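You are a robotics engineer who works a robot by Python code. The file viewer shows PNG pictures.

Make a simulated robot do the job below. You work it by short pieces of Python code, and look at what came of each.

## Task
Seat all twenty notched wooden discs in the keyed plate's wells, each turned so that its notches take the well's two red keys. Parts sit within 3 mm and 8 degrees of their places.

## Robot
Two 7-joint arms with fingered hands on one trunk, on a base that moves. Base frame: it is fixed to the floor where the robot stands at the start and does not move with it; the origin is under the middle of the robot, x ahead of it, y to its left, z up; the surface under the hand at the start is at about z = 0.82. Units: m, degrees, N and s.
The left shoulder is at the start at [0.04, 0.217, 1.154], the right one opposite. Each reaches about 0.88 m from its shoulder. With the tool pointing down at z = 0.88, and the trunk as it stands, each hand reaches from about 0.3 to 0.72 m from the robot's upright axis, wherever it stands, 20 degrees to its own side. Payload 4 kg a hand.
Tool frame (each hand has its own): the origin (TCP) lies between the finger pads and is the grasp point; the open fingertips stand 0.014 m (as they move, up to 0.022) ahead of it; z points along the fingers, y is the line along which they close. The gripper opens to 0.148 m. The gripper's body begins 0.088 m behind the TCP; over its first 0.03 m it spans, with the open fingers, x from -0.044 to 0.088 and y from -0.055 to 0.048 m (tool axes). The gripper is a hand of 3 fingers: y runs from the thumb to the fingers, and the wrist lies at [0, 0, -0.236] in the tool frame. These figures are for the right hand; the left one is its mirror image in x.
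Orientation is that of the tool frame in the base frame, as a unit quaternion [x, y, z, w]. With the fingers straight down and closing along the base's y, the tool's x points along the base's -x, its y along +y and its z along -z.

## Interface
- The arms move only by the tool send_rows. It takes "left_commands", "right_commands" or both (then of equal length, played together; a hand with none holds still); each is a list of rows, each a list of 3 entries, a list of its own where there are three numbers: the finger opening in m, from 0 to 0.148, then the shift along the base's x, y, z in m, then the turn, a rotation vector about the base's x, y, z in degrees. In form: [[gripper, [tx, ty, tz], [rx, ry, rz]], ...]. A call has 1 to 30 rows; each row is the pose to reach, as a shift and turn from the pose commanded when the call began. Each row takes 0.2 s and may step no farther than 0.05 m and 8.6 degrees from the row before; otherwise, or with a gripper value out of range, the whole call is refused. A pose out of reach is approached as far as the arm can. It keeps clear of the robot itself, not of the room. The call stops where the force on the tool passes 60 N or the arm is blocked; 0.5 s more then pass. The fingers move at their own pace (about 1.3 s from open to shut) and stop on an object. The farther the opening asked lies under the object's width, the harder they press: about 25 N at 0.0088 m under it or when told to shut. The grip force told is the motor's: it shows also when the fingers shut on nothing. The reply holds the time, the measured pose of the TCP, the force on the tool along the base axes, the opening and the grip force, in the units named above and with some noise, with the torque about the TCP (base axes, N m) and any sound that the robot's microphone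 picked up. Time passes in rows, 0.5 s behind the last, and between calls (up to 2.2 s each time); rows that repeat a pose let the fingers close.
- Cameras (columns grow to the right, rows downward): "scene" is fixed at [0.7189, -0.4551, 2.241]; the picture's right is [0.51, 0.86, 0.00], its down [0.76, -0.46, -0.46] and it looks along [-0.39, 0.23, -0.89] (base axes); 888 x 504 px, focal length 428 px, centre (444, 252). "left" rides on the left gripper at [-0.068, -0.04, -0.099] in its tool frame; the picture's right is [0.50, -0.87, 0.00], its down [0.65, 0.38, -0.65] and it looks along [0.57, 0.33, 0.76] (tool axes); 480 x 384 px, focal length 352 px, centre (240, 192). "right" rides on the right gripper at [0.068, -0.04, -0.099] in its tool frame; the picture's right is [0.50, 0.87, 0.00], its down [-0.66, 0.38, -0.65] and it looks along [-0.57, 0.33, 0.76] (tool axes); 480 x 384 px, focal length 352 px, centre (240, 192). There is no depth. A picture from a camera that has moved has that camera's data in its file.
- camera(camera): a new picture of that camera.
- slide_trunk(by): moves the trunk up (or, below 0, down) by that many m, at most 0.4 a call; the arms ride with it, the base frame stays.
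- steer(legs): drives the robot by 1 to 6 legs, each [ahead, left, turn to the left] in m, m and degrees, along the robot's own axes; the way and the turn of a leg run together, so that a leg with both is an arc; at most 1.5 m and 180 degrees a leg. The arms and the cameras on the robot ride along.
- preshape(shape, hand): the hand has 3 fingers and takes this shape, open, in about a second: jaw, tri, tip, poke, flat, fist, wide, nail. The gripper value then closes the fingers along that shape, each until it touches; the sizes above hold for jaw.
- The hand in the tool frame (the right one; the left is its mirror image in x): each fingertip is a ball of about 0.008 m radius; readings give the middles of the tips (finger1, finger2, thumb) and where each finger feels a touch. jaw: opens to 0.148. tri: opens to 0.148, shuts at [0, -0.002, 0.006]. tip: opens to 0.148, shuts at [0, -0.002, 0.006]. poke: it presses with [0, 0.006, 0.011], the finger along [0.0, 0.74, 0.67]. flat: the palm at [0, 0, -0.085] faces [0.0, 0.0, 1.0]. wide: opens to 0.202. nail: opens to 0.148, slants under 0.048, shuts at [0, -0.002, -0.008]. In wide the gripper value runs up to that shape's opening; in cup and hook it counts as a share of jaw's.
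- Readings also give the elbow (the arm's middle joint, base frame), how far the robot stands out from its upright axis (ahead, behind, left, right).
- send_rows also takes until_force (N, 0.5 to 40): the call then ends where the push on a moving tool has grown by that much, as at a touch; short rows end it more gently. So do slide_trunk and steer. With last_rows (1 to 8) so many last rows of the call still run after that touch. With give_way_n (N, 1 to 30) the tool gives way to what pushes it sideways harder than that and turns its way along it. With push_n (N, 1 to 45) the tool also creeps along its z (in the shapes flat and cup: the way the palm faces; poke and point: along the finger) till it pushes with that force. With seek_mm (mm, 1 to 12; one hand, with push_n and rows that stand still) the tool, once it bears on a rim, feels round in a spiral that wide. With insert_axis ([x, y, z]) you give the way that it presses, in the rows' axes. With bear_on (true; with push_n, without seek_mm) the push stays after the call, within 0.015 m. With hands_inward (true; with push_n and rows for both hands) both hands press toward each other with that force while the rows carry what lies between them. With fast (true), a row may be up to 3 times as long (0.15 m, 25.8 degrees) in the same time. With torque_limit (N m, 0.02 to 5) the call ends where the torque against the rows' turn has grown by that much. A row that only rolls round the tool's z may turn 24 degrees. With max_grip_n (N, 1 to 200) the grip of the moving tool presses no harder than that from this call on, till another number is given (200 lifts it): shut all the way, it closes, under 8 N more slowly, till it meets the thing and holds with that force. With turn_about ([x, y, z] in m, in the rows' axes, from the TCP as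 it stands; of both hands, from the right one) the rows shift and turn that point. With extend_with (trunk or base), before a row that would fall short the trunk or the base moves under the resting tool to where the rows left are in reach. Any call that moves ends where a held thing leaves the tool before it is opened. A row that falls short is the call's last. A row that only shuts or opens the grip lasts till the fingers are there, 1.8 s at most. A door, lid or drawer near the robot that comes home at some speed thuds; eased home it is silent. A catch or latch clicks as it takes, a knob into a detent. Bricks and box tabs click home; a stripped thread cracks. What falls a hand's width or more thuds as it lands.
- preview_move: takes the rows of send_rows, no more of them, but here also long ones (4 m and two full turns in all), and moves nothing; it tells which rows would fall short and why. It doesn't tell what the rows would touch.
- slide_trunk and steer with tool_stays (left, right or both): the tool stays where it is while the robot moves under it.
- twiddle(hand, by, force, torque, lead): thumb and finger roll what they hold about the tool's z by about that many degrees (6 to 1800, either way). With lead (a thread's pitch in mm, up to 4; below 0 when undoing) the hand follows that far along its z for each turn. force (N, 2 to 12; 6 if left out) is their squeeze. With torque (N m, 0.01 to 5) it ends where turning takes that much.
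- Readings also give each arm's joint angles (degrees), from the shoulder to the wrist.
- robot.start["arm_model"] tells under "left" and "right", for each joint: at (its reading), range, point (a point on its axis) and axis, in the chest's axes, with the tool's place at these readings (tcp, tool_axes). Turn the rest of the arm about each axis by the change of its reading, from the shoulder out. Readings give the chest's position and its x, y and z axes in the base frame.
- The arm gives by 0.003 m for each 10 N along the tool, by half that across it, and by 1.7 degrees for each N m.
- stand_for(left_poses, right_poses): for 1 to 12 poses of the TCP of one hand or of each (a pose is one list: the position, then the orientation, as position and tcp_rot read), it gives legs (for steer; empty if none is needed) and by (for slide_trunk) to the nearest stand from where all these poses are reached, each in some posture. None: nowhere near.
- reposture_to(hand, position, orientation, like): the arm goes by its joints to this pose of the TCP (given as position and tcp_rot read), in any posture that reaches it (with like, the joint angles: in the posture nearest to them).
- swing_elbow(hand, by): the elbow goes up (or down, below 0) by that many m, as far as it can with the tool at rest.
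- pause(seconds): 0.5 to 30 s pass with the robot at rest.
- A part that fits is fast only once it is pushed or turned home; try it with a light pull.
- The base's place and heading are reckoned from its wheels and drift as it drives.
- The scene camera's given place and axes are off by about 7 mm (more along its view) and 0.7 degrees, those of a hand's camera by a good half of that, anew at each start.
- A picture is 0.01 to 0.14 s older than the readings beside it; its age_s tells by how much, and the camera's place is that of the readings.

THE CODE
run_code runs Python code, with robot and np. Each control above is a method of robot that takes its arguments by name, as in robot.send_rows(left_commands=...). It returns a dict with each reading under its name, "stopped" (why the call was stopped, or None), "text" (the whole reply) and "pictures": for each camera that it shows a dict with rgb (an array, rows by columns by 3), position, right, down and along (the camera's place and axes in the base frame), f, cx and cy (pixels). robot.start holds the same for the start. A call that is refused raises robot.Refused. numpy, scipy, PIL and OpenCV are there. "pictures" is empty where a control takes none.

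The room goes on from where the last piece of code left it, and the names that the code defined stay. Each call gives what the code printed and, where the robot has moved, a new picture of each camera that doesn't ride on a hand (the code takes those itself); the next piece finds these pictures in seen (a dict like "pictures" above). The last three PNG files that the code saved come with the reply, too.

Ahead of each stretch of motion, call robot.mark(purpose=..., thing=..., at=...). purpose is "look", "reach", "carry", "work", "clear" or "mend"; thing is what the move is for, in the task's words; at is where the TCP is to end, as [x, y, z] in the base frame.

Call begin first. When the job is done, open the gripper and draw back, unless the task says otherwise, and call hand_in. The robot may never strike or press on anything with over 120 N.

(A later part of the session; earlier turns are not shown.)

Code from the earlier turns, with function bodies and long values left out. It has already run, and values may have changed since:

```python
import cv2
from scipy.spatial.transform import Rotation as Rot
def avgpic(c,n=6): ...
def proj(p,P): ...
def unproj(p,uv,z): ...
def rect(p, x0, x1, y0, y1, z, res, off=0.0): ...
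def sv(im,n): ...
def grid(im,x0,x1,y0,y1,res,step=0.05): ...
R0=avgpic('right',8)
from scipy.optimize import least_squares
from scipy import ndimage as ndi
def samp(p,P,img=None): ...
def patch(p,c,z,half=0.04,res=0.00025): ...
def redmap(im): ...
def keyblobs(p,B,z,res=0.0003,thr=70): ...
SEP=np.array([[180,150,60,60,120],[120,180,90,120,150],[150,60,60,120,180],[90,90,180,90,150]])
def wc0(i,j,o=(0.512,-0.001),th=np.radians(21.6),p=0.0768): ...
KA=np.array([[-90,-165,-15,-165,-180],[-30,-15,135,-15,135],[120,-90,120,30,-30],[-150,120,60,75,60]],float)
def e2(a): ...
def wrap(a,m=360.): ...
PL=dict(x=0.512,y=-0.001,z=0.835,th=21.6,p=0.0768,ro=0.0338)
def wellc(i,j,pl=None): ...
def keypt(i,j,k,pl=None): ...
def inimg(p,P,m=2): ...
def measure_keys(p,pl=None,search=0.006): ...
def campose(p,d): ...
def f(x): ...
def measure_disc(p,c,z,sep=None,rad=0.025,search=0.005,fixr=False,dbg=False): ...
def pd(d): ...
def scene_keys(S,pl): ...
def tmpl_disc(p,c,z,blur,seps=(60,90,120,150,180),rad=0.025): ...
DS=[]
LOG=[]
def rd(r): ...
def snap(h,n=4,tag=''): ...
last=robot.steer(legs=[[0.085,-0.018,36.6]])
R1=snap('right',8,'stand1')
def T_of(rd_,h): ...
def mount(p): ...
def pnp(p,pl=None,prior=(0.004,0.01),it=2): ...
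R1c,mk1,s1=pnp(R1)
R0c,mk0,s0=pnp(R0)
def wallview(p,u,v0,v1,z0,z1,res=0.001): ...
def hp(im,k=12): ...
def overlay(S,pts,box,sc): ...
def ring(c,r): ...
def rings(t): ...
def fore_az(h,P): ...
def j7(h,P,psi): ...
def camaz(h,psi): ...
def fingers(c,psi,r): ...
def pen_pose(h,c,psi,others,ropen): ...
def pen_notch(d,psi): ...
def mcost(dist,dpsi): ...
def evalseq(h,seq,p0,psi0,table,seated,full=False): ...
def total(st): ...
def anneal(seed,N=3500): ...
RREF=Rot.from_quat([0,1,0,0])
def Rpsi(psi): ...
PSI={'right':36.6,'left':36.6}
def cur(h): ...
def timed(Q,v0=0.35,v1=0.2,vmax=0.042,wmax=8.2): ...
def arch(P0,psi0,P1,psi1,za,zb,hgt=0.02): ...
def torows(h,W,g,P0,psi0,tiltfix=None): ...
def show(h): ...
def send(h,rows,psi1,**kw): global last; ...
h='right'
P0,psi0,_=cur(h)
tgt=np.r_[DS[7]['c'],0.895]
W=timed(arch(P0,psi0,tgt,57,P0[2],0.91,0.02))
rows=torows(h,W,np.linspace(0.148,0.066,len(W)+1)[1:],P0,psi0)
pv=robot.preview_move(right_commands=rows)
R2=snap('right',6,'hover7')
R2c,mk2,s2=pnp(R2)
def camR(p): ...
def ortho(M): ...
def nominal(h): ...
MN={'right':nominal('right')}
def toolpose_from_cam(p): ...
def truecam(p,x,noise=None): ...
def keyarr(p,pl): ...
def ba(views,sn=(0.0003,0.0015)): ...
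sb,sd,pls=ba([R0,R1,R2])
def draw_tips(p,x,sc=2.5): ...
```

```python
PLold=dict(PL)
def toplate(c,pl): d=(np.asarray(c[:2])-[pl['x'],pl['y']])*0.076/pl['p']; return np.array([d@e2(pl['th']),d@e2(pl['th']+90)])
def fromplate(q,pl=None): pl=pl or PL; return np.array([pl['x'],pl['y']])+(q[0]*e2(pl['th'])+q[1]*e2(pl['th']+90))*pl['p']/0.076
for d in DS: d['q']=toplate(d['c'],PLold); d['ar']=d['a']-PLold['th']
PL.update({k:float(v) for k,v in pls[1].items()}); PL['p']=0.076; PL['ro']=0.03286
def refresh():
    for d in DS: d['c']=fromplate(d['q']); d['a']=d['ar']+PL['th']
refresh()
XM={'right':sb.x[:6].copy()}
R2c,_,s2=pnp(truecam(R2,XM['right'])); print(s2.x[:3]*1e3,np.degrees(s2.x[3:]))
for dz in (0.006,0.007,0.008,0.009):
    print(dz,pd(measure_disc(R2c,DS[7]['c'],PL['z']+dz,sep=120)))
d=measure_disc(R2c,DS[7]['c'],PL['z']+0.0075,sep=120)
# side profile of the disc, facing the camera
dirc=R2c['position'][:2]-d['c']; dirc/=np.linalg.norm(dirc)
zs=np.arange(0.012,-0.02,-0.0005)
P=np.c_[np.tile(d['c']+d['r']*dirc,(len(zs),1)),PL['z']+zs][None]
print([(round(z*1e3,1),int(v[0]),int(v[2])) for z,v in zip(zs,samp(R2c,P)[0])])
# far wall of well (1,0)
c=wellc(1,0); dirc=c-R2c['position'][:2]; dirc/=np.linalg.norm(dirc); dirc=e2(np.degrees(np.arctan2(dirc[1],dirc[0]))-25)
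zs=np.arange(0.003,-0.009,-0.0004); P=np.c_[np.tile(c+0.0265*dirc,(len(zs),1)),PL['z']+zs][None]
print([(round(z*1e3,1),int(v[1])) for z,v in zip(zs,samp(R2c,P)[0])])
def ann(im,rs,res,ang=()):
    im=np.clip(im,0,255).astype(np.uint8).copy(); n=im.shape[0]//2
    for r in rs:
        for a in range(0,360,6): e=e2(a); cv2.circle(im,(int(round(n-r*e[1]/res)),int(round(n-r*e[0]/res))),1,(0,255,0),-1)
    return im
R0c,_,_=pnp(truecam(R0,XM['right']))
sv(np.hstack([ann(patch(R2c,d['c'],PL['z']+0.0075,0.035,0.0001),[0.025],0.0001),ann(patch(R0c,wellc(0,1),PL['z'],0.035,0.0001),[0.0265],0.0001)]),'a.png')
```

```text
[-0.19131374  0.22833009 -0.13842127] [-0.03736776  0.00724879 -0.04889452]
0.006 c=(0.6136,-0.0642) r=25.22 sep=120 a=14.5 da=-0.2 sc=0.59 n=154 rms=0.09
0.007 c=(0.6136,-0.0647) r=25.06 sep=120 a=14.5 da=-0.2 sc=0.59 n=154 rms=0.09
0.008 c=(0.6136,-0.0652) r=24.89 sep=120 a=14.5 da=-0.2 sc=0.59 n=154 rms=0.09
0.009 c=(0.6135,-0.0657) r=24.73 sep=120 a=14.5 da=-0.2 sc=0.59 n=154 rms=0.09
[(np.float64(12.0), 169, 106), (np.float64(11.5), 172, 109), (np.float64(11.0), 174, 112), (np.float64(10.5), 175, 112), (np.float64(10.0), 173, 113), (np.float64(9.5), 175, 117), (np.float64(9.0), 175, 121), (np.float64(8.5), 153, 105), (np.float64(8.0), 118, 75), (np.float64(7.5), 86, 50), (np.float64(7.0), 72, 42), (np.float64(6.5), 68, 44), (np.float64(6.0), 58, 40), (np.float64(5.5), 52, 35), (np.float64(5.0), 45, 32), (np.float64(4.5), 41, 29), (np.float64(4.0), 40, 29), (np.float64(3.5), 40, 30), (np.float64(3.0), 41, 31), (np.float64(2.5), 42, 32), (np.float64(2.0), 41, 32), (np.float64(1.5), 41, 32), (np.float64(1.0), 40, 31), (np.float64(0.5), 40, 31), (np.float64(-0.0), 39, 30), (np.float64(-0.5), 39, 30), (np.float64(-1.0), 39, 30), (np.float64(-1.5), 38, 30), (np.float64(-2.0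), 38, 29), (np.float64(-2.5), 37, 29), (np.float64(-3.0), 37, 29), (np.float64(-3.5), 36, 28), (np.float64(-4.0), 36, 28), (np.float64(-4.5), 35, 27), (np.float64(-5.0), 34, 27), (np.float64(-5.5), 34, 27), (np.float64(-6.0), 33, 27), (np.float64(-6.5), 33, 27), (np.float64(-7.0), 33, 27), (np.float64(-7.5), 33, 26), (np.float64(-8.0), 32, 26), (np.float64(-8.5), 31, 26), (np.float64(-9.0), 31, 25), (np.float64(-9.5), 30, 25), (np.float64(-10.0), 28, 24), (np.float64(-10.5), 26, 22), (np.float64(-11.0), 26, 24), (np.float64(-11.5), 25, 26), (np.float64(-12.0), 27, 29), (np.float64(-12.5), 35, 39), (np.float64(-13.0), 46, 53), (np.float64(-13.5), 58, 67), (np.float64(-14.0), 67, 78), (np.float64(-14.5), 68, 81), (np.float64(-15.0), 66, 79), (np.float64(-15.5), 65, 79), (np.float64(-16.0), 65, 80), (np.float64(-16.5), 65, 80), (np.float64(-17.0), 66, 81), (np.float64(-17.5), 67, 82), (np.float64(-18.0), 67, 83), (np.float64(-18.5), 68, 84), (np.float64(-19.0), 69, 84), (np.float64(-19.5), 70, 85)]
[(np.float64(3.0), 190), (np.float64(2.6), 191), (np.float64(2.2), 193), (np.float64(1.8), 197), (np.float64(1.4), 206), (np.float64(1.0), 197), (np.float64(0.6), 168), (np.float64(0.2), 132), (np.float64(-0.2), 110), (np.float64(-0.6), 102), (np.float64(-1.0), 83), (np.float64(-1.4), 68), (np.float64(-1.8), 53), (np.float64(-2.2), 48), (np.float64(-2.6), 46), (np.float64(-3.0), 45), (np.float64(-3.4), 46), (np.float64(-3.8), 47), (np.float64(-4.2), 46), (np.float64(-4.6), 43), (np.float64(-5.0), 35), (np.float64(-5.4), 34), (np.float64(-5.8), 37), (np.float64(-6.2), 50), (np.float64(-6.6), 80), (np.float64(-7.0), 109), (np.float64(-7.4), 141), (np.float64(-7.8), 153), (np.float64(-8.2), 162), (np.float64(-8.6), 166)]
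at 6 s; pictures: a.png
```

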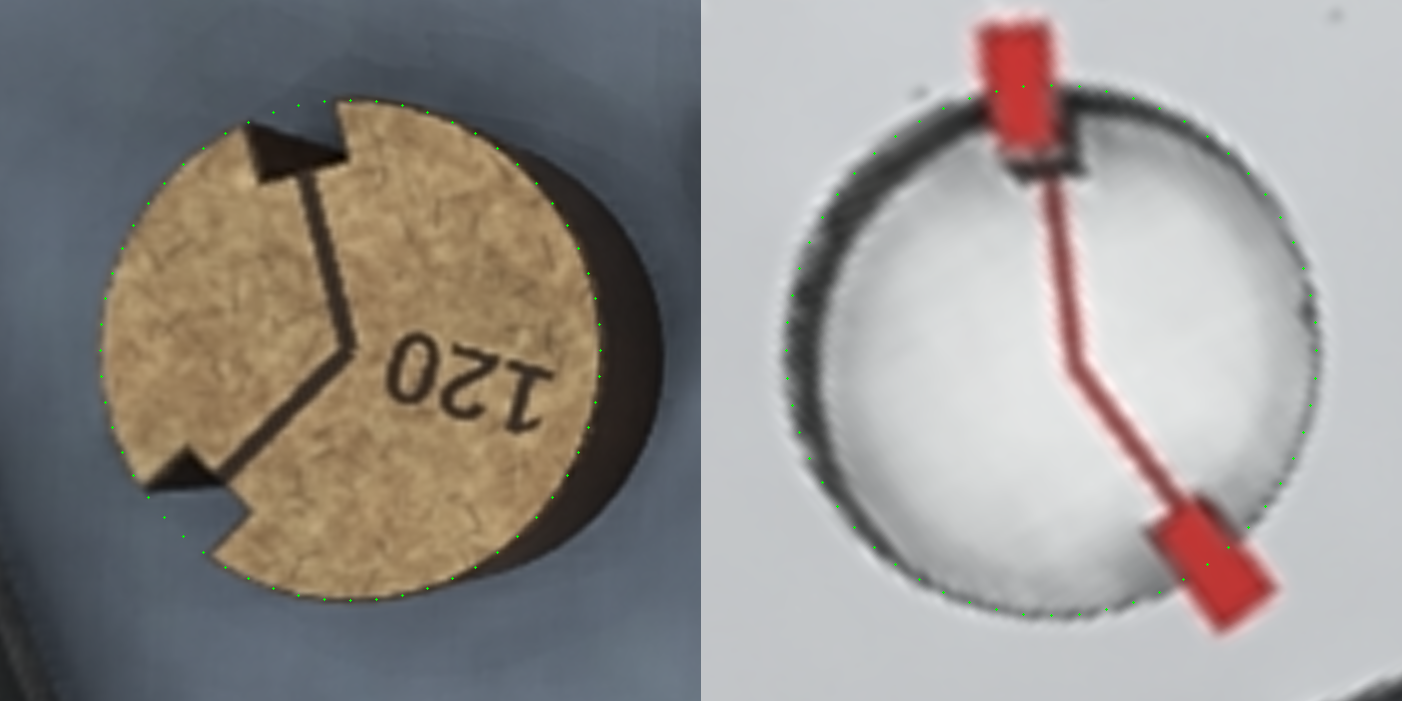

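```python
def tool(h,p=None):
    """tool pose from the camera's pose of the newest picture"""
    p=p or [q for q in LOG if q['hand']==h][-1]
    t,Rt=toolpose_from_cam(p); M=Rt@RREF.inv().as_matrix()
    psi=np.degrees(np.arctan2(M[1,0]-M[0,1],M[0,0]+M[1,1])); psi=PSI[h]+wrap(psi-PSI[h])
    return t,float(psi),(Rot.from_matrix(Rt)*Rpsi(psi).inv()).as_rotvec(degrees=True)
DS[7]['q']=toplate(d['c'],PL); DS[7]['ar']=d['a']-PL['th']; refresh()
snap('left',1,'idle')
P0,psi0,tl=tool(h); print(P0,psi0,tl)
ZG=0.8435
tgt=np.r_[DS[7]['c'],ZG]
fr=np.array([0.25,0.58,0.83,0.96,1.0]); fx=np.array([0.5,0.9,1,1,1])
W=np.c_[P0[:2]+fx[:,None]*(tgt[:2]-P0[:2]),P0[2]+fr*(tgt[2]-P0[2]),np.full(5,psi0)]
rows=torows(h,W,0.066,P0,psi0); rows.append([0.035]+rows[-1][1:])
robot.mark(purpose='reach',thing='notched wooden disc (120)',at=[float(x) for x in tgt])
send(h,rows,psi0,max_grip_n=12); print(last['text'])
R3=snap('right',6,'grip7'); snap('left',1,'idle'); print(tool(h))
for p in LOG: print(p['hand'],np.round(mount(p)[0]*1e3,1),p['position'],p['along'])
sv(draw_tips(R3,XM[h],2.5),'a.png')
R3c,mk3,s3=pnp(truecam(R3,XM[h])); R3['keys']=mk3; print(len(mk3),s3.x[:3]*1e3,np.degrees(s3.x[3:]))
print(pd(measure_disc(R3c,DS[7]['c'],PL['z']+0.0075,sep=120)))
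```

```text
[ 0.61337365 -0.06695635  0.8975397 ] 56.94581989910398 [ 0.06255036  0.1109051  -0.        ]
t=8.4 right pos [ 0.6144 -0.0668  0.8436] psi 56.9 tilt [0.05 0.16] F [0.1, -0.1, 0.0] w 0.0474 gf 12.1 j [87.1, 73.2, -101.7, 120.6, -126.2, 93.0, 90.2] stop: None
t: 8.4
left_position: [-0.0848, 0.5909, 1.0811]
left_tcp_rot: [-0.313, 0.95, -0.001, -0.001]
left_contact_force: [0.3, 0.1, -0.9]
left_wrist_torque: [0.0, 0.02, -0.04]
left_gripper_width: 0.1479
left_grasp_force: 0.1
left_shape: jaw
left_fingertips: [[-0.0715, 0.0412, 0.006], [0.0712, 0.0419, 0.0062], [-0.0002, -0.0816, 0.0057]]
left_joint angles: [107.3, 16.2, 69.4, 110.6, -69.4, -121.6, 0.4]
left_elbow: [0.1765, 0.5028, 1.2642]
right_position: [0.6144, -0.0668, 0.8436]
right_tcp_rot: [-0.476, 0.879, 0.001, -0.001]
right_contact_force: [0.1, -0.1, 0.0]
right_wrist_torque: [0.0, -0.01, 0.0]
right_gripper_width: 0.0474
right_grasp_force: 12.1
right_shape: jaw
right_fingertips: [[0.0259, 0.015, 0.0043], [-0.0268, 0.0154, 0.0048], [-0.0006, -0.0306, 0.0047]]
right_touch: [[0.0221, 0.0135, 0.0042], [-0.0231, 0.0121, 0.0048], [0.0004, -0.024, 0.0046]]
right_joint angles: [87.1, 73.2, -101.7, 120.6, -126.2, 93.0, 90.2]
right_elbow: [0.5591, -0.3327, 1.1442]
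right joints allow a turn about the tool's z of: [80.0, -270.0]
trunk travel left (down, up): [-0.325, 0.181]
robot x, y, heading: [0.0871, 0.0116, 36.7]
stands out: [0.444, 0.276, 0.623, 0.628]
chest position: [0.0899, 0.0111, 1.1554]
chest axes: [[0.8039, 0.5947, -0.0035], [-0.5947, 0.8039, 0.0003], [0.003, 0.0019, 1.0]]
(array([ 0.61430987, -0.06655326,  0.84316841]), 56.91024834009784, array([ 0.00840463,  0.06084985, -0.        ]))
right [  68.2  -39.3 -100. ] [ 0.3842 -0.0473  1.1477] [ 0.5667  0.3247 -0.7572]
right [ 67.9 -39.6 -99.5] [0.4233 0.2    1.1467] [ 0.262   0.5974 -0.7579]
right [  69.4  -39.9 -100.1] [ 0.6094 -0.1461  0.9973] [ 0.0336  0.6534 -0.7563]
left [-68.8 -39.2 -99.3] [-0.0061  0.6005  1.1803] [-0.6512 -0.0738 -0.7553]
right [ 68.4 -39.3 -99.5] [ 0.6102 -0.1456  0.943 ] [ 0.0347  0.6527 -0.7569]
left [-68.8 -39.2 -99.3] [-0.006   0.6005  1.1803] [-0.6512 -0.0739 -0.7553]
7 [ 0.12439788  0.62882799 -0.35120809] [ 0.01480249  0.06759978 -0.00532241]
c=(0.6142,-0.0675) r=25.34 sep=120 a=13.1 da=0.1 sc=0.59 n=69 rms=0.08
at 8 s; pictures: scene, a.png
```

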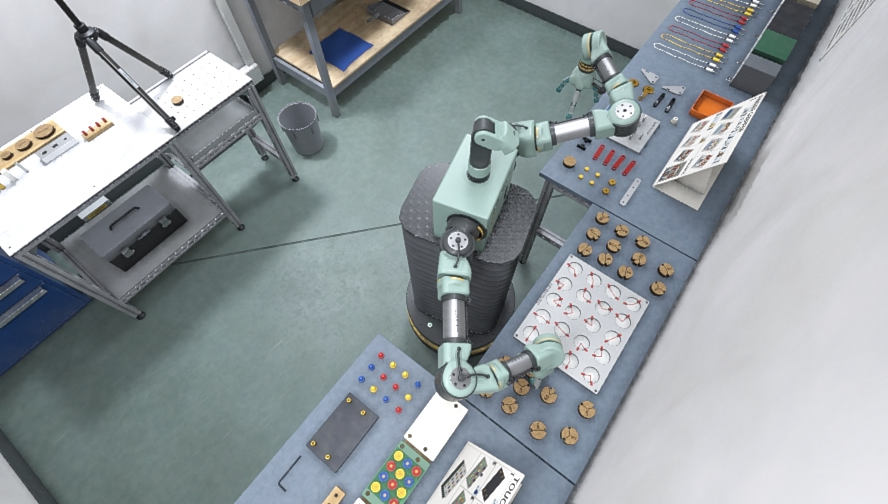

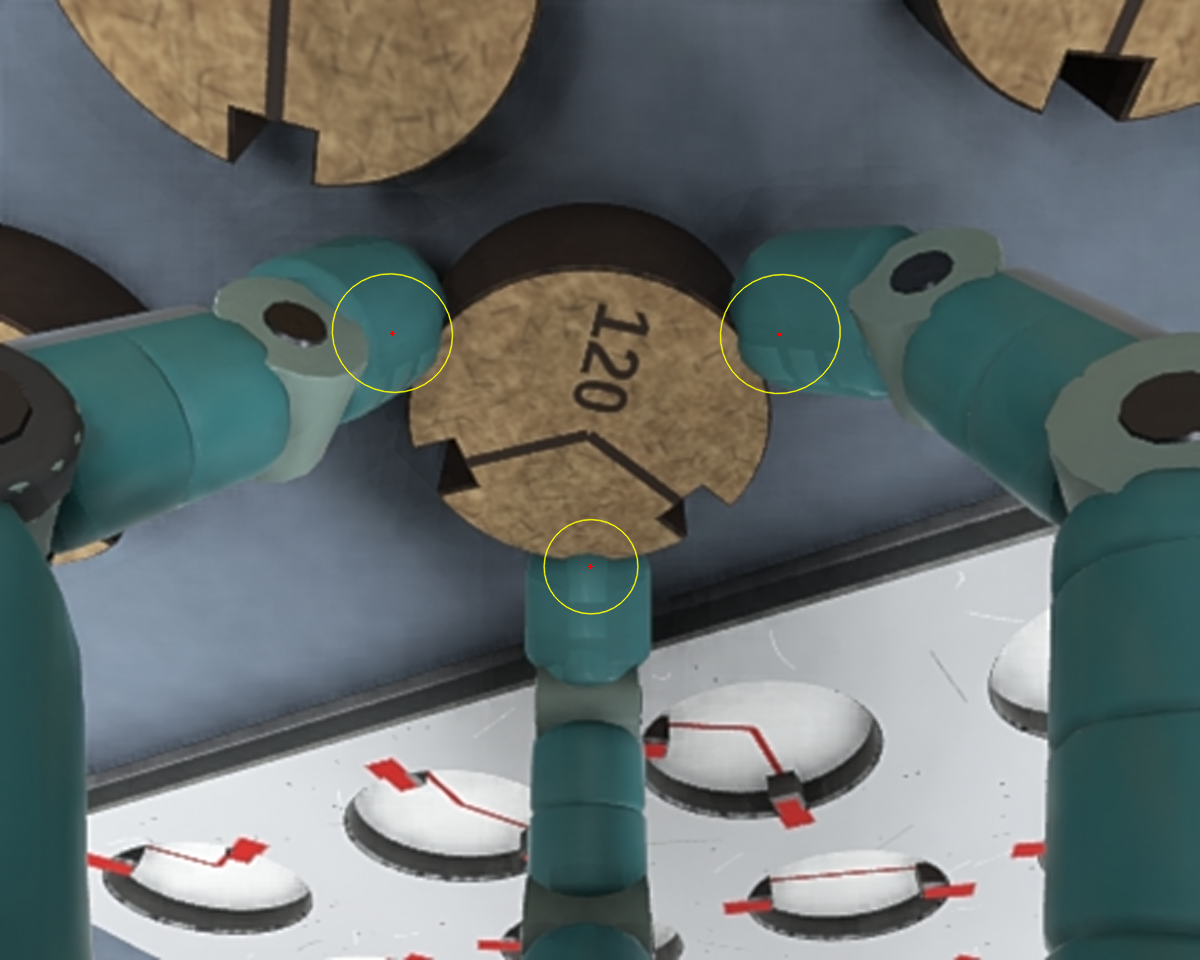

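```python
def disc3d(p,c,sep,a0=None,search=0.004,tilt_prior=3.0,z_prior=0.01):
    """3D pose of a disc's top face; c: first guess of its middle (3D)"""
    rgb=p['rgb'].astype(np.float32); wood=rgb[...,0]-rgb[...,2]; lum=rgb[...,0]; h_,w_=wood.shape; rad=0.025
    c=np.array(c,float); c0=c.copy(); tl=np.zeros(2); ang=np.arange(0,360,2.); E=e2(ang)
    def frame(tl): return Rot.from_rotvec([tl[0],tl[1],0]).as_matrix()
    def pts(c,M,xy): return c+xy[...,0:1]*M[:,0]+xy[...,1:2]*M[:,1]
    for it,sr in enumerate((search,0.002,0.0012)):
        M=frame(tl); ref=np.median(samp(p,pts(c,M,np.arange(0.003,0.016,0.001)[None,:,None]*E[:,None,:]),wood))
        if not ref>25: return None
        rr=np.arange(rad-sr-0.003,rad+sr+0.003,0.0001); G=pts(c,M,rr[None,:,None]*E[:,None,:])
        W=samp(p,G,wood); C=samp(p,G); uv=proj(p,G)
        ins=((uv[...,0]>1)&(uv[...,0]<w_-1)&(uv[...,1]>1)&(uv[...,1]<h_-1)).all(1)
        D=-ndi.gaussian_filter1d(W,4,axis=1,order=1); U_=[]
        for n in np.where(ins)[0]:
            d=D[n].copy(); d[:30]=0; d[-30:]=0; d[20:][W[n,:-20]<0.55*ref]=0; q=int(np.argmax(d))
            if d[q]<=0.012*ref: continue
            ai=W[n,q-22:q-12].mean(); ao=W[n,q+12:q+20].mean(); co=C[n,q+14:q+28].mean(0)
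            if ai<0.6*ref or ai-ao<0.45*ref: continue
            if co[1]>1.35*co[0] or (co[1]>co[0]+6 and co[1]>co[2]+2): continue   # a finger
            hh=(ai+ao)/2; seg=W[n,q-10:q+11]; ix=np.where((seg[:-1]>=hh)&(seg[1:]<hh))[0]
            if not len(ix): continue
            ix=ix[np.argmin(np.abs(ix-10))]; r=rr[q-10+ix]+0.0001*(seg[ix]-hh)/(seg[ix]-seg[ix+1])
            U_.append(pts(c,M,r*E[n])-p['position'])
        if len(U_)<35: return None
        U_=np.array(U_)
        def f(x):
            nn=frame(x[3:])[:,2]; Q=p['position']+U_*(((x[:3]-p['position'])@nn)/(U_@nn))[:,None]
            return np.linalg.norm(Q-x[:3],axis=1)-rad
        zp=min(z_prior,0.002) if it==0 else z_prior; tp=np.radians(min(tilt_prior,0.5) if it==0 else tilt_prior); x=np.r_[c,tl]
        for fs in ((0.002,0.001,0.0005) if it==0 else (0.0004,0.0002,0.0002)):
            wt=1/np.sqrt(1+(f(x)/fs)**2)
            x=least_squares(lambda x:np.r_[f(x)*wt/0.0003,(x[2]-c0[2])/zp,x[3:]/tp],x,x_scale=[.001,.001,.001,.02,.02]).x
        c=x[:3]; tl=x[3:]
    rs=f(x); good=np.abs(rs)<0.0004; M=frame(tl)
    a=np.arange(0,360,0.25); rr=np.arange(0.0065,0.017,0.0005)
    Lm=samp(p,pts(c,M,rr[None,:,None]*e2(a)[:,None,:]),lum); base=np.percentile(Lm,65)
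    dk=ndi.gaussian_filter1d(np.clip(base-Lm,0,0.6*base)/base,5,axis=0,mode='wrap'); pf=np.percentile(dk,25,axis=1)*0.5+dk.mean(1)*0.5
    o=np.roll(pf,-sep*4); sc=np.minimum(pf,o)*0.5+(pf+o)*0.25
    if a0 is not None: sc=np.where(np.abs(wrap(a-a0))<25,sc,0)
    q=int(np.argmax(sc)); aa=a[q]; offs=[]
    for k in range(2):
        t=np.arange(-0.0022,0.00221,0.0001); r2=np.arange(0.009,0.0171,0.0005); da=0
        for it in range(3):
            b=aa+k*sep+da; l=samp(p,pts(c,M,r2[:,None,None]*e2(b)+t[None,:,None]*e2(b+90)),lum).mean(0)
            wg=np.clip(l.max()-l-0.25*(l.max()-l.min()),0,None); da+=np.degrees((wg@t)/max(wg.sum(),1e-9)/r2.mean())
        offs.append(da)
    aa=aa+np.mean(offs); aa=wrap(aa) if a0 is None else a0+wrap(aa-a0)
    return dict(c=c,tilt=np.degrees(tl),n_=M[:,2],a=float(aa),da=float(offs[1]-offs[0]),score=float(sc[q]),n=int(good.sum()),rms=float(np.std(rs[good])))
def p3(d): return None if d is None else 'c=%s tilt=%s a=%.1f da=%.1f sc=%.2f n=%d rms=%.2f'%(d['c'].round(4),d['tilt'].round(1),d['a'],d['da'],d['score'],d['n'],d['rms']*1e3)
ZD=0.0075
print(p3(disc3d(R2c,np.r_[DS[7]['c'],PL['z']+ZD],120)))
q3=truecam(R3,XM[h]); d3=disc3d(q3,np.r_[DS[7]['c'],PL['z']+ZD],120); print(p3(d3))
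t,Rt=toolpose_from_cam(R3); print('in tool',Rt.T@(d3['c']-t)*1e3)
for pc in (R0c,R2c):
  for n in (3,5,10): print(n,p3(disc3d(pc,np.r_[DS[n]['c'],PL['z']+ZD],DS[n]['sep'])),DS[n]['c'].round(4))
```

```text
c=[ 0.6136 -0.0651  0.8439] tilt=[-0.6  0.2] a=14.5 da=-0.1 sc=0.59 n=156 rms=0.07
c=[ 0.6141 -0.0691  0.8453] tilt=[0.1 0.1] a=13.3 da=0.2 sc=0.59 n=100 rms=0.05
in tool [ 2.23446688 -1.25571869 -2.08202605]
3 c=[ 0.7031 -0.0711  0.8445] tilt=[-0.   0.3] a=71.4 da=0.4 sc=0.37 n=126 rms=0.18 [ 0.704  -0.0712]
5 c=[ 0.6397 -0.1303  0.844 ] tilt=[-0.   0.1] a=70.2 da=1.1 sc=0.47 n=151 rms=0.15 [ 0.64   -0.1304]
10 c=[ 0.5542 -0.1329  0.8437] tilt=[ 0.2 -0.2] a=81.3 da=0.5 sc=0.55 n=156 rms=0.09 [ 0.5543 -0.1329]
3 None [ 0.704  -0.0712]
5 None [ 0.64   -0.1304]
10 None [ 0.5543 -0.1329]
at 8 s; pictures: none, as the robot has not moved
```

```python
def tipcentre(rd_,h):
    F=np.array(rd_[h+'_fingertips'])[:,:2]; A=2*(F[1:]-F[0]); b=(F[1:]**2).sum(1)-(F[0]**2).sum(); return np.linalg.solve(A,b)
def note_inhand(p,q,d): p['dcam']=camR(q).T@(d['c']-q['position'])
def cam2tool(h,x,pc):
    mp,mR=MN[h]; return mp+x[:3]+Rot.from_rotvec(x[3:6]).apply(mR@pc)
def ba2(h,stand,sn=(0.0004,0.0012),verbose=True,zfix=None,maxv=22):
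    views=[p for p in LOG if p['hand']==h and p['stand']==stand and len(p.get('keys',[]))>=3]
    if len(views)>maxv: views=views[:3]+views[-(maxv-3):]
    inh=[p for p in LOG if p['hand']==h and 'dcam' in p]
    def un(x): return dict(PL,x=x[6],y=x[7],z=x[8],th=x[9])
    def f(x):
        pl=un(x); r=[x[:2]/0.004,x[3:6]/0.006,[x[2]/0.003 if zfix is None else (x[8]-zfix)/0.0003]]
        for n,p in enumerate(views):
            nz=x[10+6*n:16+6*n]; P,uv=keyarr(p,pl)
            e=(proj(truecam(p,x[:6],nz),P)-uv).ravel()/0.15; e=e/(1+(e/3)**2)**0.25
            r+=[e,nz[:3]/sn[0],nz[3:]/sn[1]]
        for p in inh: r.append((cam2tool(h,x,p['dcam'])[:2]-tipcentre(p['rd'],h))/0.0006)
        return np.concatenate(r)
    x0=np.r_[XM[h],PL['x'],PL['y'],PL['z'],PL['th'],np.zeros(6*len(views))]
    s=least_squares(f,x0,x_scale='jac'); sd=np.sqrt(np.diag(np.linalg.inv(s.jac.T@s.jac)))
    XM[h]=s.x[:6].copy(); PL.update({k:float(v) for k,v in un(s.x).items()}); refresh()
    if verbose: print('BA',len(views),'mount',(s.x[:3]*1e3).round(2),np.degrees(s.x[3:6]).round(2),'plate',s.x[6:10].round(4),'sd',(sd[6:9]*1e3).round(2))
    if verbose>1: print((s.x[10:].reshape(-1,6)*[1e3,1e3,1e3,57.3,57.3,57.3]).round(2))
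    return s
note_inhand(R3,q3,d3); ba2(h,1,verbose=2)
def inhand(h,p,sep,a_guess):
    q=truecam(p,XM[h]); t,Rt=toolpose_from_cam(p)
    d=disc3d(q,t+Rt@np.r_[tipcentre(p['rd'],h),-0.0015],sep,a_guess)
    if d is None: return None
    note_inhand(p,q,d); d['off']=Rt.T@(d['c']-t); return d
def carry(h,n,w,psi_plan,d,gap=0.0045,go=True):
    P0,psi0,tl=tool(h); per=180 if DS[n]['sep']==180 else 360
    D=wrap(PL['th']+KA[w]-d['a'],per); D+=per*round((psi_plan-psi0-D)/per); psi1=psi0+D
    tgt=np.r_[wellc(*w),PL['z']+0.020+gap]-Rpsi(psi1).apply(d['off'])
    zc=PL['z']+0.013+0.020+0.006+d['off'][2]
    W=timed(arch(P0,psi0,tgt,psi1,zc-0.004,zc,0.016))
    rows=torows(h,W,0.035,P0,psi0,tiltfix=-tl*np.array([1,1,0]) if np.abs(tl[:2]).max()>0.35 else None)
    print('carry',n,'->',w,'turn %.1f'%D,'tgt',tgt.round(4),'psi %.1f'%psi1,len(rows),'rows')
    pv=robot.preview_move(**{h+'_commands':rows[:30]})['text']
    if 'every row is in reach' not in pv or len(rows)>30: print(pv); raise RuntimeError('not in reach')
    if go:
        robot.mark(purpose='carry',thing='notched wooden disc (%d)'%DS[n]['sep'],at=[float(x) for x in tgt-[0,0,gap+0.007]])
        send(h,rows,psi1)
    return tgt,psi1
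def hovercheck(h,n,w,tag='hover'):
    p=snap(h,6,tag); q0=truecam(p,XM[h]); q,mk,s=pnp(q0,prior=(0.0007,0.002)); p['keys']=mk
    t,Rt=toolpose_from_cam(p); aw=PL['th']+KA[w]
    d=disc3d(q,t+Rt@np.r_[tipcentre(p['rd'],h),-0.0015],DS[n]['sep'],aw); note_inhand(p,q,d)
    bottom=d['c']-0.020*d['n_']; mid=d['c']-0.010*d['n_']
    d['err']=np.r_[wellc(*w)-(mid[:2]+bottom[:2])/2,PL['z']-bottom[2]]; d['erra']=aw-d['a']; d['off']=cam2tool(h,XM[h],p['dcam'])
    print('keys',len(mk),'pnp shift',None if s is None else ((s.x[:3]*1e3).round(2),np.degrees(s.x[3:]).round(2),round(float(np.std(s.fun[:-6])*0.12),2)))
    print(' disc',p3(d),'off',(d['off']*1e3).round(1),'\n ERR mm',(d['err']*1e3).round(2),'deg %.2f'%d['erra'])
    return p,q,d
def big(p,sc=2): return cv2.resize(np.clip(p['rgb'],0,255).astype(np.uint8),None,fx=sc,fy=sc,interpolation=cv2.INTER_CUBIC)
d=inhand(h,R3,120,DS[7]['a']); print(p3(d),d['off']*1e3)
tgt,psi1=carry(h,7,(1,0),34.6,d,gap=0.006)
p,q,d=hovercheck(h,7,(1,0)); print(tool(h)); print(last['right_fingertips'],last['right_touch'])
sv(big(p,2.5),'a.png')
```

```text
BA 3 mount [-3.16  3.45 -0.02] [0.23 0.29 0.09] plate [ 0.5138  0.0025  0.8361 21.8053] sd [0.62 0.66 3.01]
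[[-0.04  0.03  0.41  0.01 -0.02  0.04]
 [-0.02 -0.24 -0.17 -0.03 -0.01 -0.03]
 [ 0.05  0.21 -0.24 -0.    0.03 -0.01]]
c=[ 0.6147 -0.0663  0.8453] tilt=[0.1 0.1] a=13.2 da=0.2 sc=0.59 n=100 rms=0.05 [-0.45619665 -0.20441498 -2.09635078]
carry 7 -> (1, 0) turn -21.4 tgt [0.5839 0.0306 0.86  ] psi 35.5 7 rows
t=10.3 right pos [0.5809 0.0298 0.8596] psi 35.5 tilt [-0.29  0.15] F [0.5, -0.9, 0.5] w 0.0469 gf 11.6 j [84.8, 58.1, -95.5, 121.0, -128.4, 99.9, 123.7] stop: None
keys 9 pnp shift (array([ 0.11,  0.42, -1.17]), array([-0.06, -0.01, -0.14]), 0.15)
 disc c=[0.5829 0.0305 0.8604] tilt=[-0.3  0.3] a=-8.0 da=-0.7 sc=0.60 n=98 rms=0.05 off [-0.6 -0.1 -1.8] 
 ERR mm [ 1.57  0.24 -4.29] deg -0.15
(array([0.58201294, 0.03004628, 0.85990867]), 35.63389677134626, array([-0.09706506,  0.05374273,  0.        ]))
[[0.0259, 0.015, 0.0043], [-0.0268, 0.0154, 0.0048], [-0.0006, -0.0306, 0.0047]] [[0.0217, 0.0132, 0.0052], [-0.0214, 0.0127, 0.0047], [0.0001, -0.0247, 0.0053]]
at 10 s; pictures: scene, a.png
```

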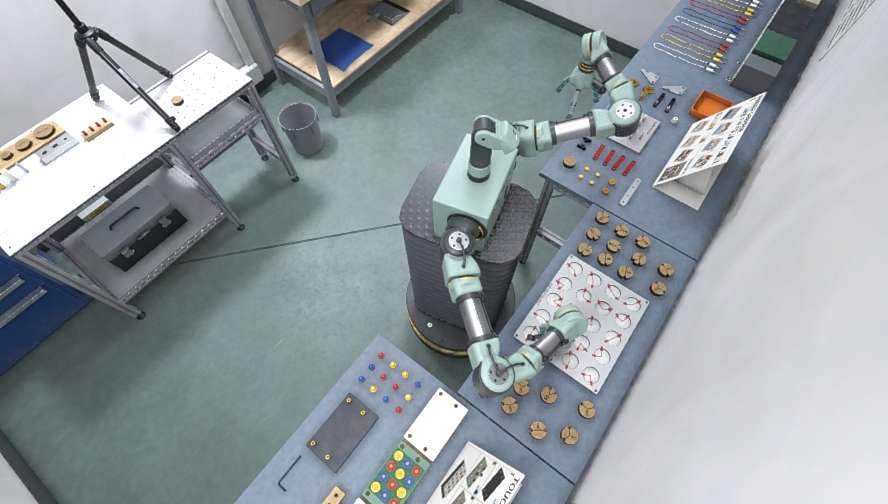

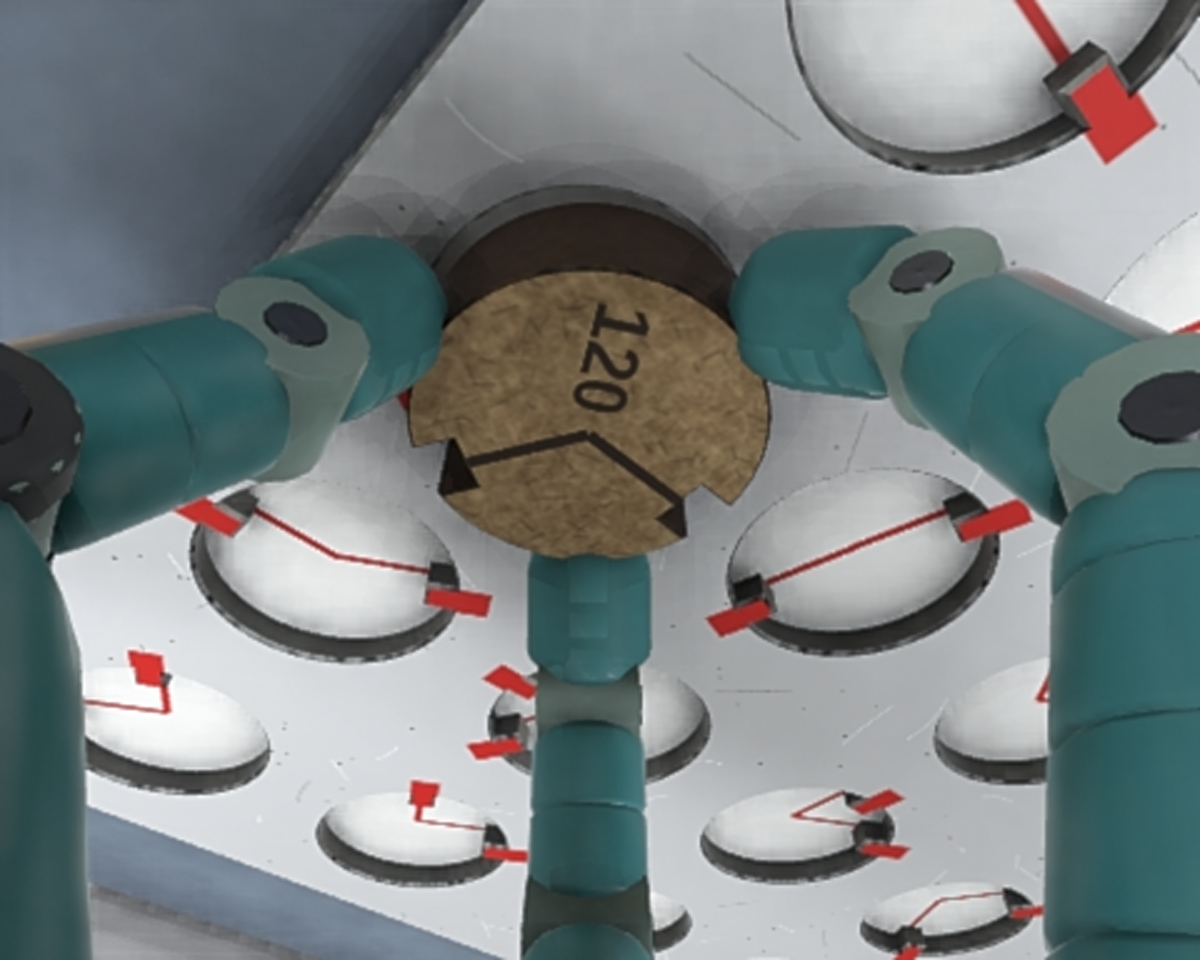

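```python
def insert(h,n,w,d,depth=0.0085,uf=4):
    P0,psi0,tl=tool(h); e=d['err']; tot=e[2]-depth
    zs=[-0.0008,-0.0025]
    while zs[-1]>tot+1e-4: zs.append(max(zs[-1]-0.0025,tot))
    W=np.array([[P0[0]+e[0],P0[1]+e[1],P0[2]+z,psi0+d['erra']] for z in zs])
    robot.mark(purpose='carry',thing='notched wooden disc (%d)'%DS[n]['sep'],at=[float(x) for x in W[-1,:3]])
    send(h,torows(h,W,0.035,P0,psi0),psi0+d['erra'],until_force=uf)
    print(' asked',(np.r_[e[:2],tot]*1e3).round(1),'touch',last.get(h+'_touch'),'tips',last[h+'_fingertips'],'torque',last[h+'_wrist_torque'])
    p,q,d2=hovercheck(h,n,w,'seated'); print(' went',((tool(h)[0]-P0)*1e3).round(1),' top above plate %.1f'%((d2['c'][2]-PL['z'])*1e3))
    return p,q,d2
p,q,d=insert(h,7,(1,0),d)
print(last['text'])
sv(big(p,2.5),'a.png')
```

```text
t=12.2 right pos [0.5842 0.0306 0.8523] psi 35.5 tilt [-0.25  0.04] F [0.2, -1.3, 0.3] w 0.0469 gf 12.4 j [83.7, 57.8, -95.5, 120.1, -128.9, 99.0, 123.5] stop: stopped in row 7 (right hand): the force on the tool changed by as much as was asked; the commanded pose now lies on the row's line, as far along as the tool got
 asked [  1.6   0.2 -12.8] touch [[0.0226, 0.0124, 0.0048], [-0.0221, 0.014, 0.0051], [0.0, -0.0247, 0.0054]] tips [[0.0259, 0.0154, 0.0062], [-0.0263, 0.0149, 0.0045], [-0.0006, -0.0306, 0.0047]] torque [-0.01, 0.02, 0.01]
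keys 8 pnp shift (array([ 0.43,  0.91, -0.13]), array([ 0.  ,  0.03, -0.08]), 0.16)
 disc c=[0.5851 0.0311 0.8526] tilt=[0.1 0.1] a=-7.5 da=-0.5 sc=0.60 n=95 rms=0.05 off [-0.3 -0.3 -1.9] 
 ERR mm [-0.73 -0.41  3.57] deg -0.69
 went [ 2.3  0.2 -9.1]  top above plate 16.4
t: 12.2
left_position: [-0.0845, 0.5923, 1.0808]
left_tcp_rot: [-0.313, 0.95, 0.0, -0.001]
left_contact_force: [-0.1, 0.0, 0.1]
left_wrist_torque: [-0.03, 0.0, -0.01]
left_gripper_width: 0.1479
left_grasp_force: 0.1
left_shape: jaw
left_fingertips: [[-0.0715, 0.0412, 0.006], [0.0712, 0.0419, 0.0062], [-0.0002, -0.0816, 0.0057]]
left_joint angles: [107.1, 16.2, 69.6, 110.7, -69.2, -121.5, 0.3]
left_elbow: [0.1719, 0.505, 1.2691]
right_position: [0.5842, 0.0306, 0.8523]
right_tcp_rot: [-0.305, 0.952, -0.002, -0.001]
right_contact_force: [0.2, -1.3, 0.3]
right_wrist_torque: [-0.01, 0.02, 0.01]
right_gripper_width: 0.0469
right_grasp_force: 12.4
right_shape: jaw
right_fingertips: [[0.0259, 0.0154, 0.0062], [-0.0263, 0.0149, 0.0045], [-0.0006, -0.0306, 0.0047]]
right_touch: [[0.0226, 0.0124, 0.0048], [-0.0221, 0.014, 0.0051], [0.0, -0.0247, 0.0054]]
right_joint angles: [83.7, 57.8, -95.5, 120.1, -128.9, 99.0, 123.5]
right_elbow: [0.5957, -0.2473, 1.1297]
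right joints allow a turn about the tool's z of: [80.0, -310.0]
trunk travel left (down, up): [-0.329, 0.177]
robot x, y, heading: [0.0871, 0.0116, 36.7]
stands out: [0.479, 0.276, 0.623, 0.577]
chest position: [0.0903, 0.0119, 1.1574]
chest axes: [[0.8039, 0.5947, -0.004], [-0.5947, 0.8039, -0.0001], [0.0032, 0.0024, 1.0]]
stopped in row 7 (right hand): the force on the tool changed by as much as was asked; the commanded pose now lies on the row's line, as far along as the tool got
at 12 s; pictures: scene, a.png
```

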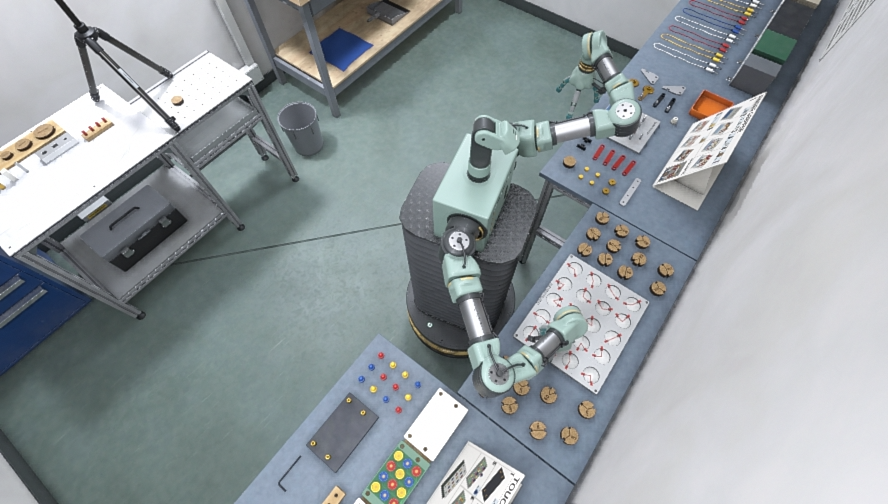

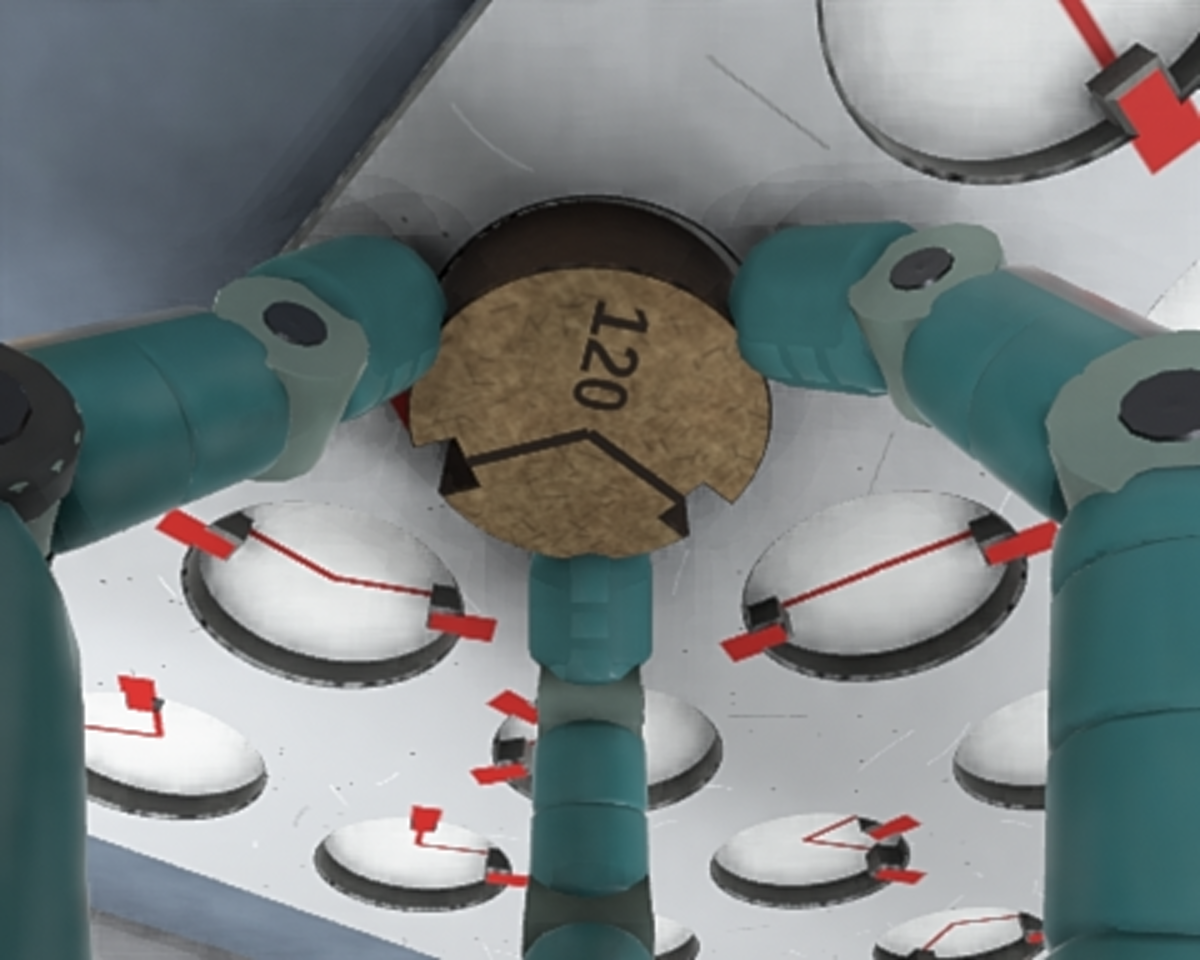

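```python
def floor_depth(q,w):
    rm=redmap(q['rgb']); out=[]
    for dz in np.arange(0.003,0.010,0.0002):
        v=0
        for k in (0,1):
            P=np.c_[wellc(*w)+np.arange(0.001,0.014,0.0005)[:,None]*e2(PL['th']+KA[w]+k*SEP[w]),np.full(26,PL['z']-dz)]
            v+=samp(q,P[None],rm).mean()
        out.append((v,dz))
    o=np.array(out); wv=np.clip(o[:,0]-0.5*o[:,0].max(),0,None); return round(float(wv@o[:,1]/wv.sum()*1e3),2)
print([floor_depth(q,w) for w in [(2,0),(1,1),(3,1),(2,2)]],[floor_depth(R2c,w) for w in [(1,0),(3,0),(0,1)]])
P0=tool(h)[0]
robot.mark(purpose='work',thing='notched wooden disc (120)',at=[float(x) for x in P0-[0,0,0.003]])
send(h,[[0.035,[0,0,0],[0,0,0]]]*4,PSI[h],push_n=5)
print([l for l in last['text'].split('\n') if 'left' not in l[:5]])
p,q,d=hovercheck(h,7,(1,0),'pressed'); print('top %.1f'%((d['c'][2]-PL['z'])*1e3))
sv(big(p,2.5),'a.png')
```

```text
[7.08, 6.83, 7.76, 7.0] [9.25, 8.61, 8.24]
t=13.3 right pos [0.5844 0.0299 0.8471] psi 35.5 tilt [-0.11 -0.03] F [-1.9, 0.3, 1.6] w 0.0469 gf 12.6 j [83.1, 57.7, -95.6, 119.8, -129.2, 98.5, 123.7] stop: None
['t: 13.3', 'right_position: [0.5844, 0.0299, 0.8471]', 'right_tcp_rot: [-0.305, 0.952, -0.001, 0.0]', 'right_contact_force: [-1.9, 0.3, 1.6]', 'right_mean force: [-1.26, -0.95, 0.72]', 'right_wrist_torque: [-0.02, 0.03, 0.0]', 'right_gripper_width: 0.0469', 'right_grasp_force: 12.6', 'right_shape: jaw', 'right_fingertips: [[0.0259, 0.0154, 0.0062], [-0.0263, 0.0149, 0.0045], [-0.0006, -0.0306, 0.0047]]', 'right_touch: [[0.022, 0.0127, 0.0049], [-0.022, 0.013, 0.005], [0.0, -0.0263, 0.0053]]', 'right_joint angles: [83.1, 57.7, -95.6, 119.8, -129.2, 98.5, 123.7]', 'right_elbow: [0.5975, -0.245, 1.1258]', "right joints allow a turn about the tool's z of: [80.0, -310.0]", 'trunk travel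 left (down, up): [-0.329, 0.177]', 'robot x, y, heading: [0.0871, 0.0116, 36.7]', 'stands out: [0.479, 0.276, 0.623, 0.577]', 'chest position: [0.0898, 0.0118, 1.1575]', 'chest axes: [[0.8039, 0.5947, -0.0036], [-0.5947, 0.8039, -0.0002], [0.0027, 0.0023, 1.0]]']
keys 9 pnp shift (array([-0.09,  0.47,  0.39]), array([ 0.02, -0.05, -0.11]), 0.19)
 disc c=[0.5852 0.0313 0.8485] tilt=[-0.1  0.2] a=-7.5 da=-0.6 sc=0.60 n=95 rms=0.08 off [-0.2 -0.2 -2.1] 
 ERR mm [-0.78 -0.59  7.68] deg -0.69
top 12.3
at 13 s; pictures: scene, a.png
```

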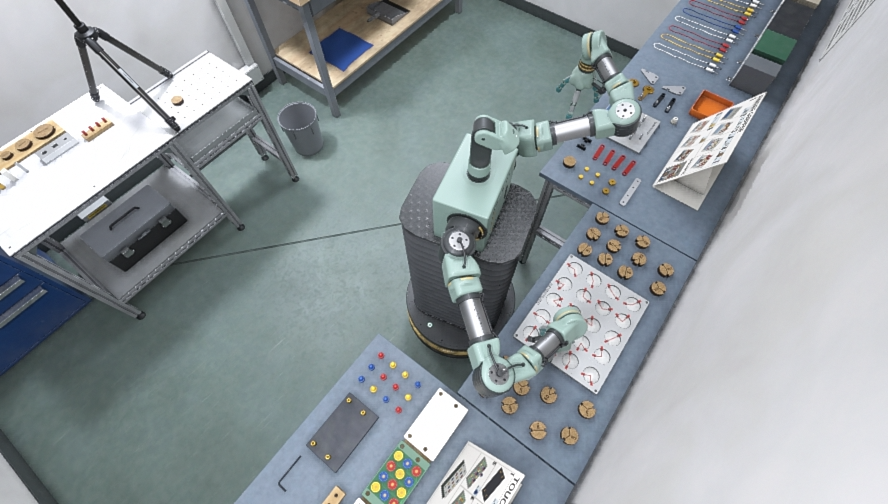

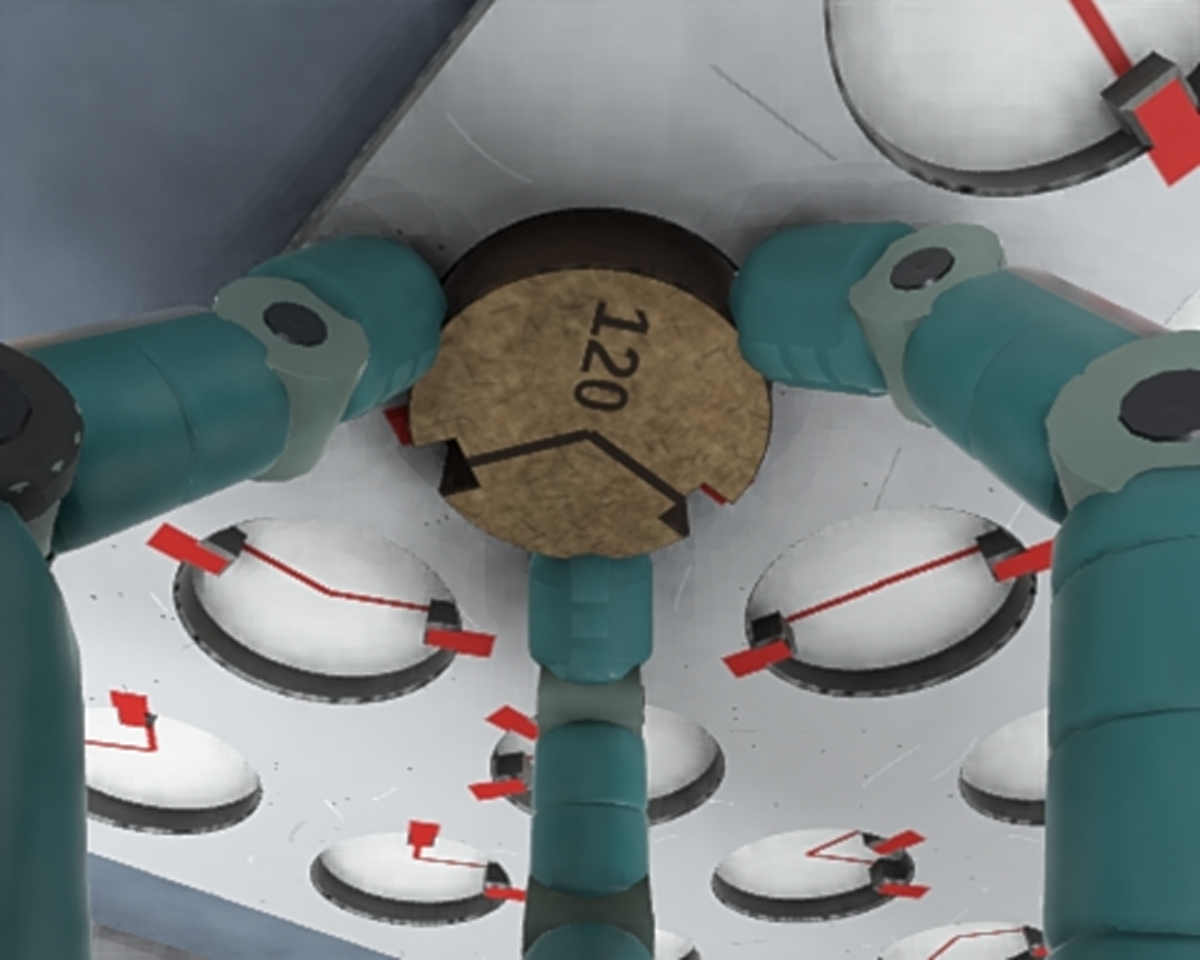

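```python
SEATED={(1,0):7}; TABLE=set(range(20))-{7}
ba2('right',1,verbose=2,zfix=0.8361)
def simulate(P0,psi0,W,tau=0.2):
    Q=np.vstack([np.r_[P0,psi0],W]); t=np.arange(0,0.2*len(W)+0.7,0.01)
    C=np.stack([np.interp(t,0.2*np.arange(len(Q)),Q[:,c]) for c in range(4)],1); O=C.copy()
    for k in range(1,len(t)): O[k]=O[k-1]+(C[k]-O[k-1])*0.01/tau
    return np.vstack([O,C])
def obstacles(skip=None):
    o=[np.r_[DS[n]['c'],PL['z']+ZD] for n in TABLE if n!=skip]+[np.r_[wellc(*w),PL['z']+0.0125] for w in SEATED]
    return np.array(o)
def clearance(O,rtip,skip=None,held=False):
    ob=obstacles(skip); A=O[:,3][:,None]+np.array([30,150,270])
    out=1
    for r_,rad,dz in ((rtip+0.0035,0.009,0.0135),(rtip+0.008,0.011,0.003)):
        F=O[:,None,:2]+r_*e2(A)
        gh=np.linalg.norm(F[:,:,None]-ob[None,None,:,:2],axis=-1)-0.025-rad; gv=(O[:,2]-dz)[:,None,None]-ob[None,None,:,2]
        out=min(out,np.maximum(gh,gv).min())
    if held:
        zb=O[:,2]+0.002-0.020
        gh=np.linalg.norm(O[:,None,:2]-ob[None,:,:2],axis=-1)-0.05; out=min(out,np.maximum(gh,zb[:,None]-ob[None,:,2]).min())
        a=(O[:,:2]-[PL['x'],PL['y']])@e2(PL['th']); b=(O[:,:2]-[PL['x'],PL['y']])@e2(PL['th']+90)
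        gp=np.maximum(np.abs(a-0.114)-0.156,np.abs(b-0.152)-0.196)-0.025
        out=min(out,np.maximum(gp,zb-PL['z']).min())
    return out
GOPEN=0.059; RT=0.0372
def plan_reach(h,n,psi1):
    P0,psi0,tl=tool(h); tgt=np.r_[DS[n]['c'],PL['z']+0.008]
    for up in np.arange(0,0.03,0.003):
        W=timed(arch(P0,psi0,tgt,psi1,PL['z']+0.032+up*0.5,PL['z']+0.034+up,0.016),v0=0.3,v1=0.12); cl=clearance(simulate(P0,psi0,W),RT)
        if cl>0.0025: break
    rows=torows(h,W,GOPEN,P0,psi0,tiltfix=-tl*np.array([1,1,0]) if np.abs(tl[:2]).max()>0.35 else None)
    return rows,tgt,cl,up,W
rows,tgt,cl,up,W=plan_reach('right',4,12); print(cl,up,W.round(4))
print(robot.preview_move(right_commands=rows)['text'])
```

```text
BA 6 mount [-3.02  3.66  0.17] [0.25 0.3  0.15] plate [ 0.5135  0.0022  0.8361 21.7987] sd [0.34 0.36 0.3 ]
[[-0.17 -0.14  0.52  0.   -0.03  0.08]
 [-0.19 -0.47 -0.02 -0.02 -0.01  0.02]
 [-0.15 -0.02 -0.09  0.01  0.03  0.03]
 [ 0.17 -0.08 -1.04 -0.05  0.01 -0.07]
 [ 0.3   0.56  0.03  0.01  0.03 -0.03]
 [ 0.03  0.16  0.6   0.03 -0.04 -0.04]]
0.00278187600765112 0.012 [[ 0.5848  0.031   0.858  35.6333]
 [ 0.5863  0.0269  0.8806 35.2025]
 [ 0.598  -0.0056  0.891  31.7789]
 [ 0.6117 -0.0433  0.8954 27.8054]
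 [ 0.6254 -0.0811  0.8971 23.8105]
 [ 0.6392 -0.119   0.8968 19.8121]
 [ 0.6529 -0.1568  0.8941 15.823 ]
 [ 0.6645 -0.189   0.8868 12.434 ]
 [ 0.666  -0.1931  0.8639 12.    ]
 [ 0.666  -0.1931  0.8489 12.    ]
 [ 0.666  -0.1931  0.8441 12.    ]]
every row is in reach
right fingertips at the last pose, as now bent (base frame): [[0.637, -0.185, 0.838], [0.689, -0.174, 0.839], [0.673, -0.223, 0.839]]
at 13 s; pictures: scene
```

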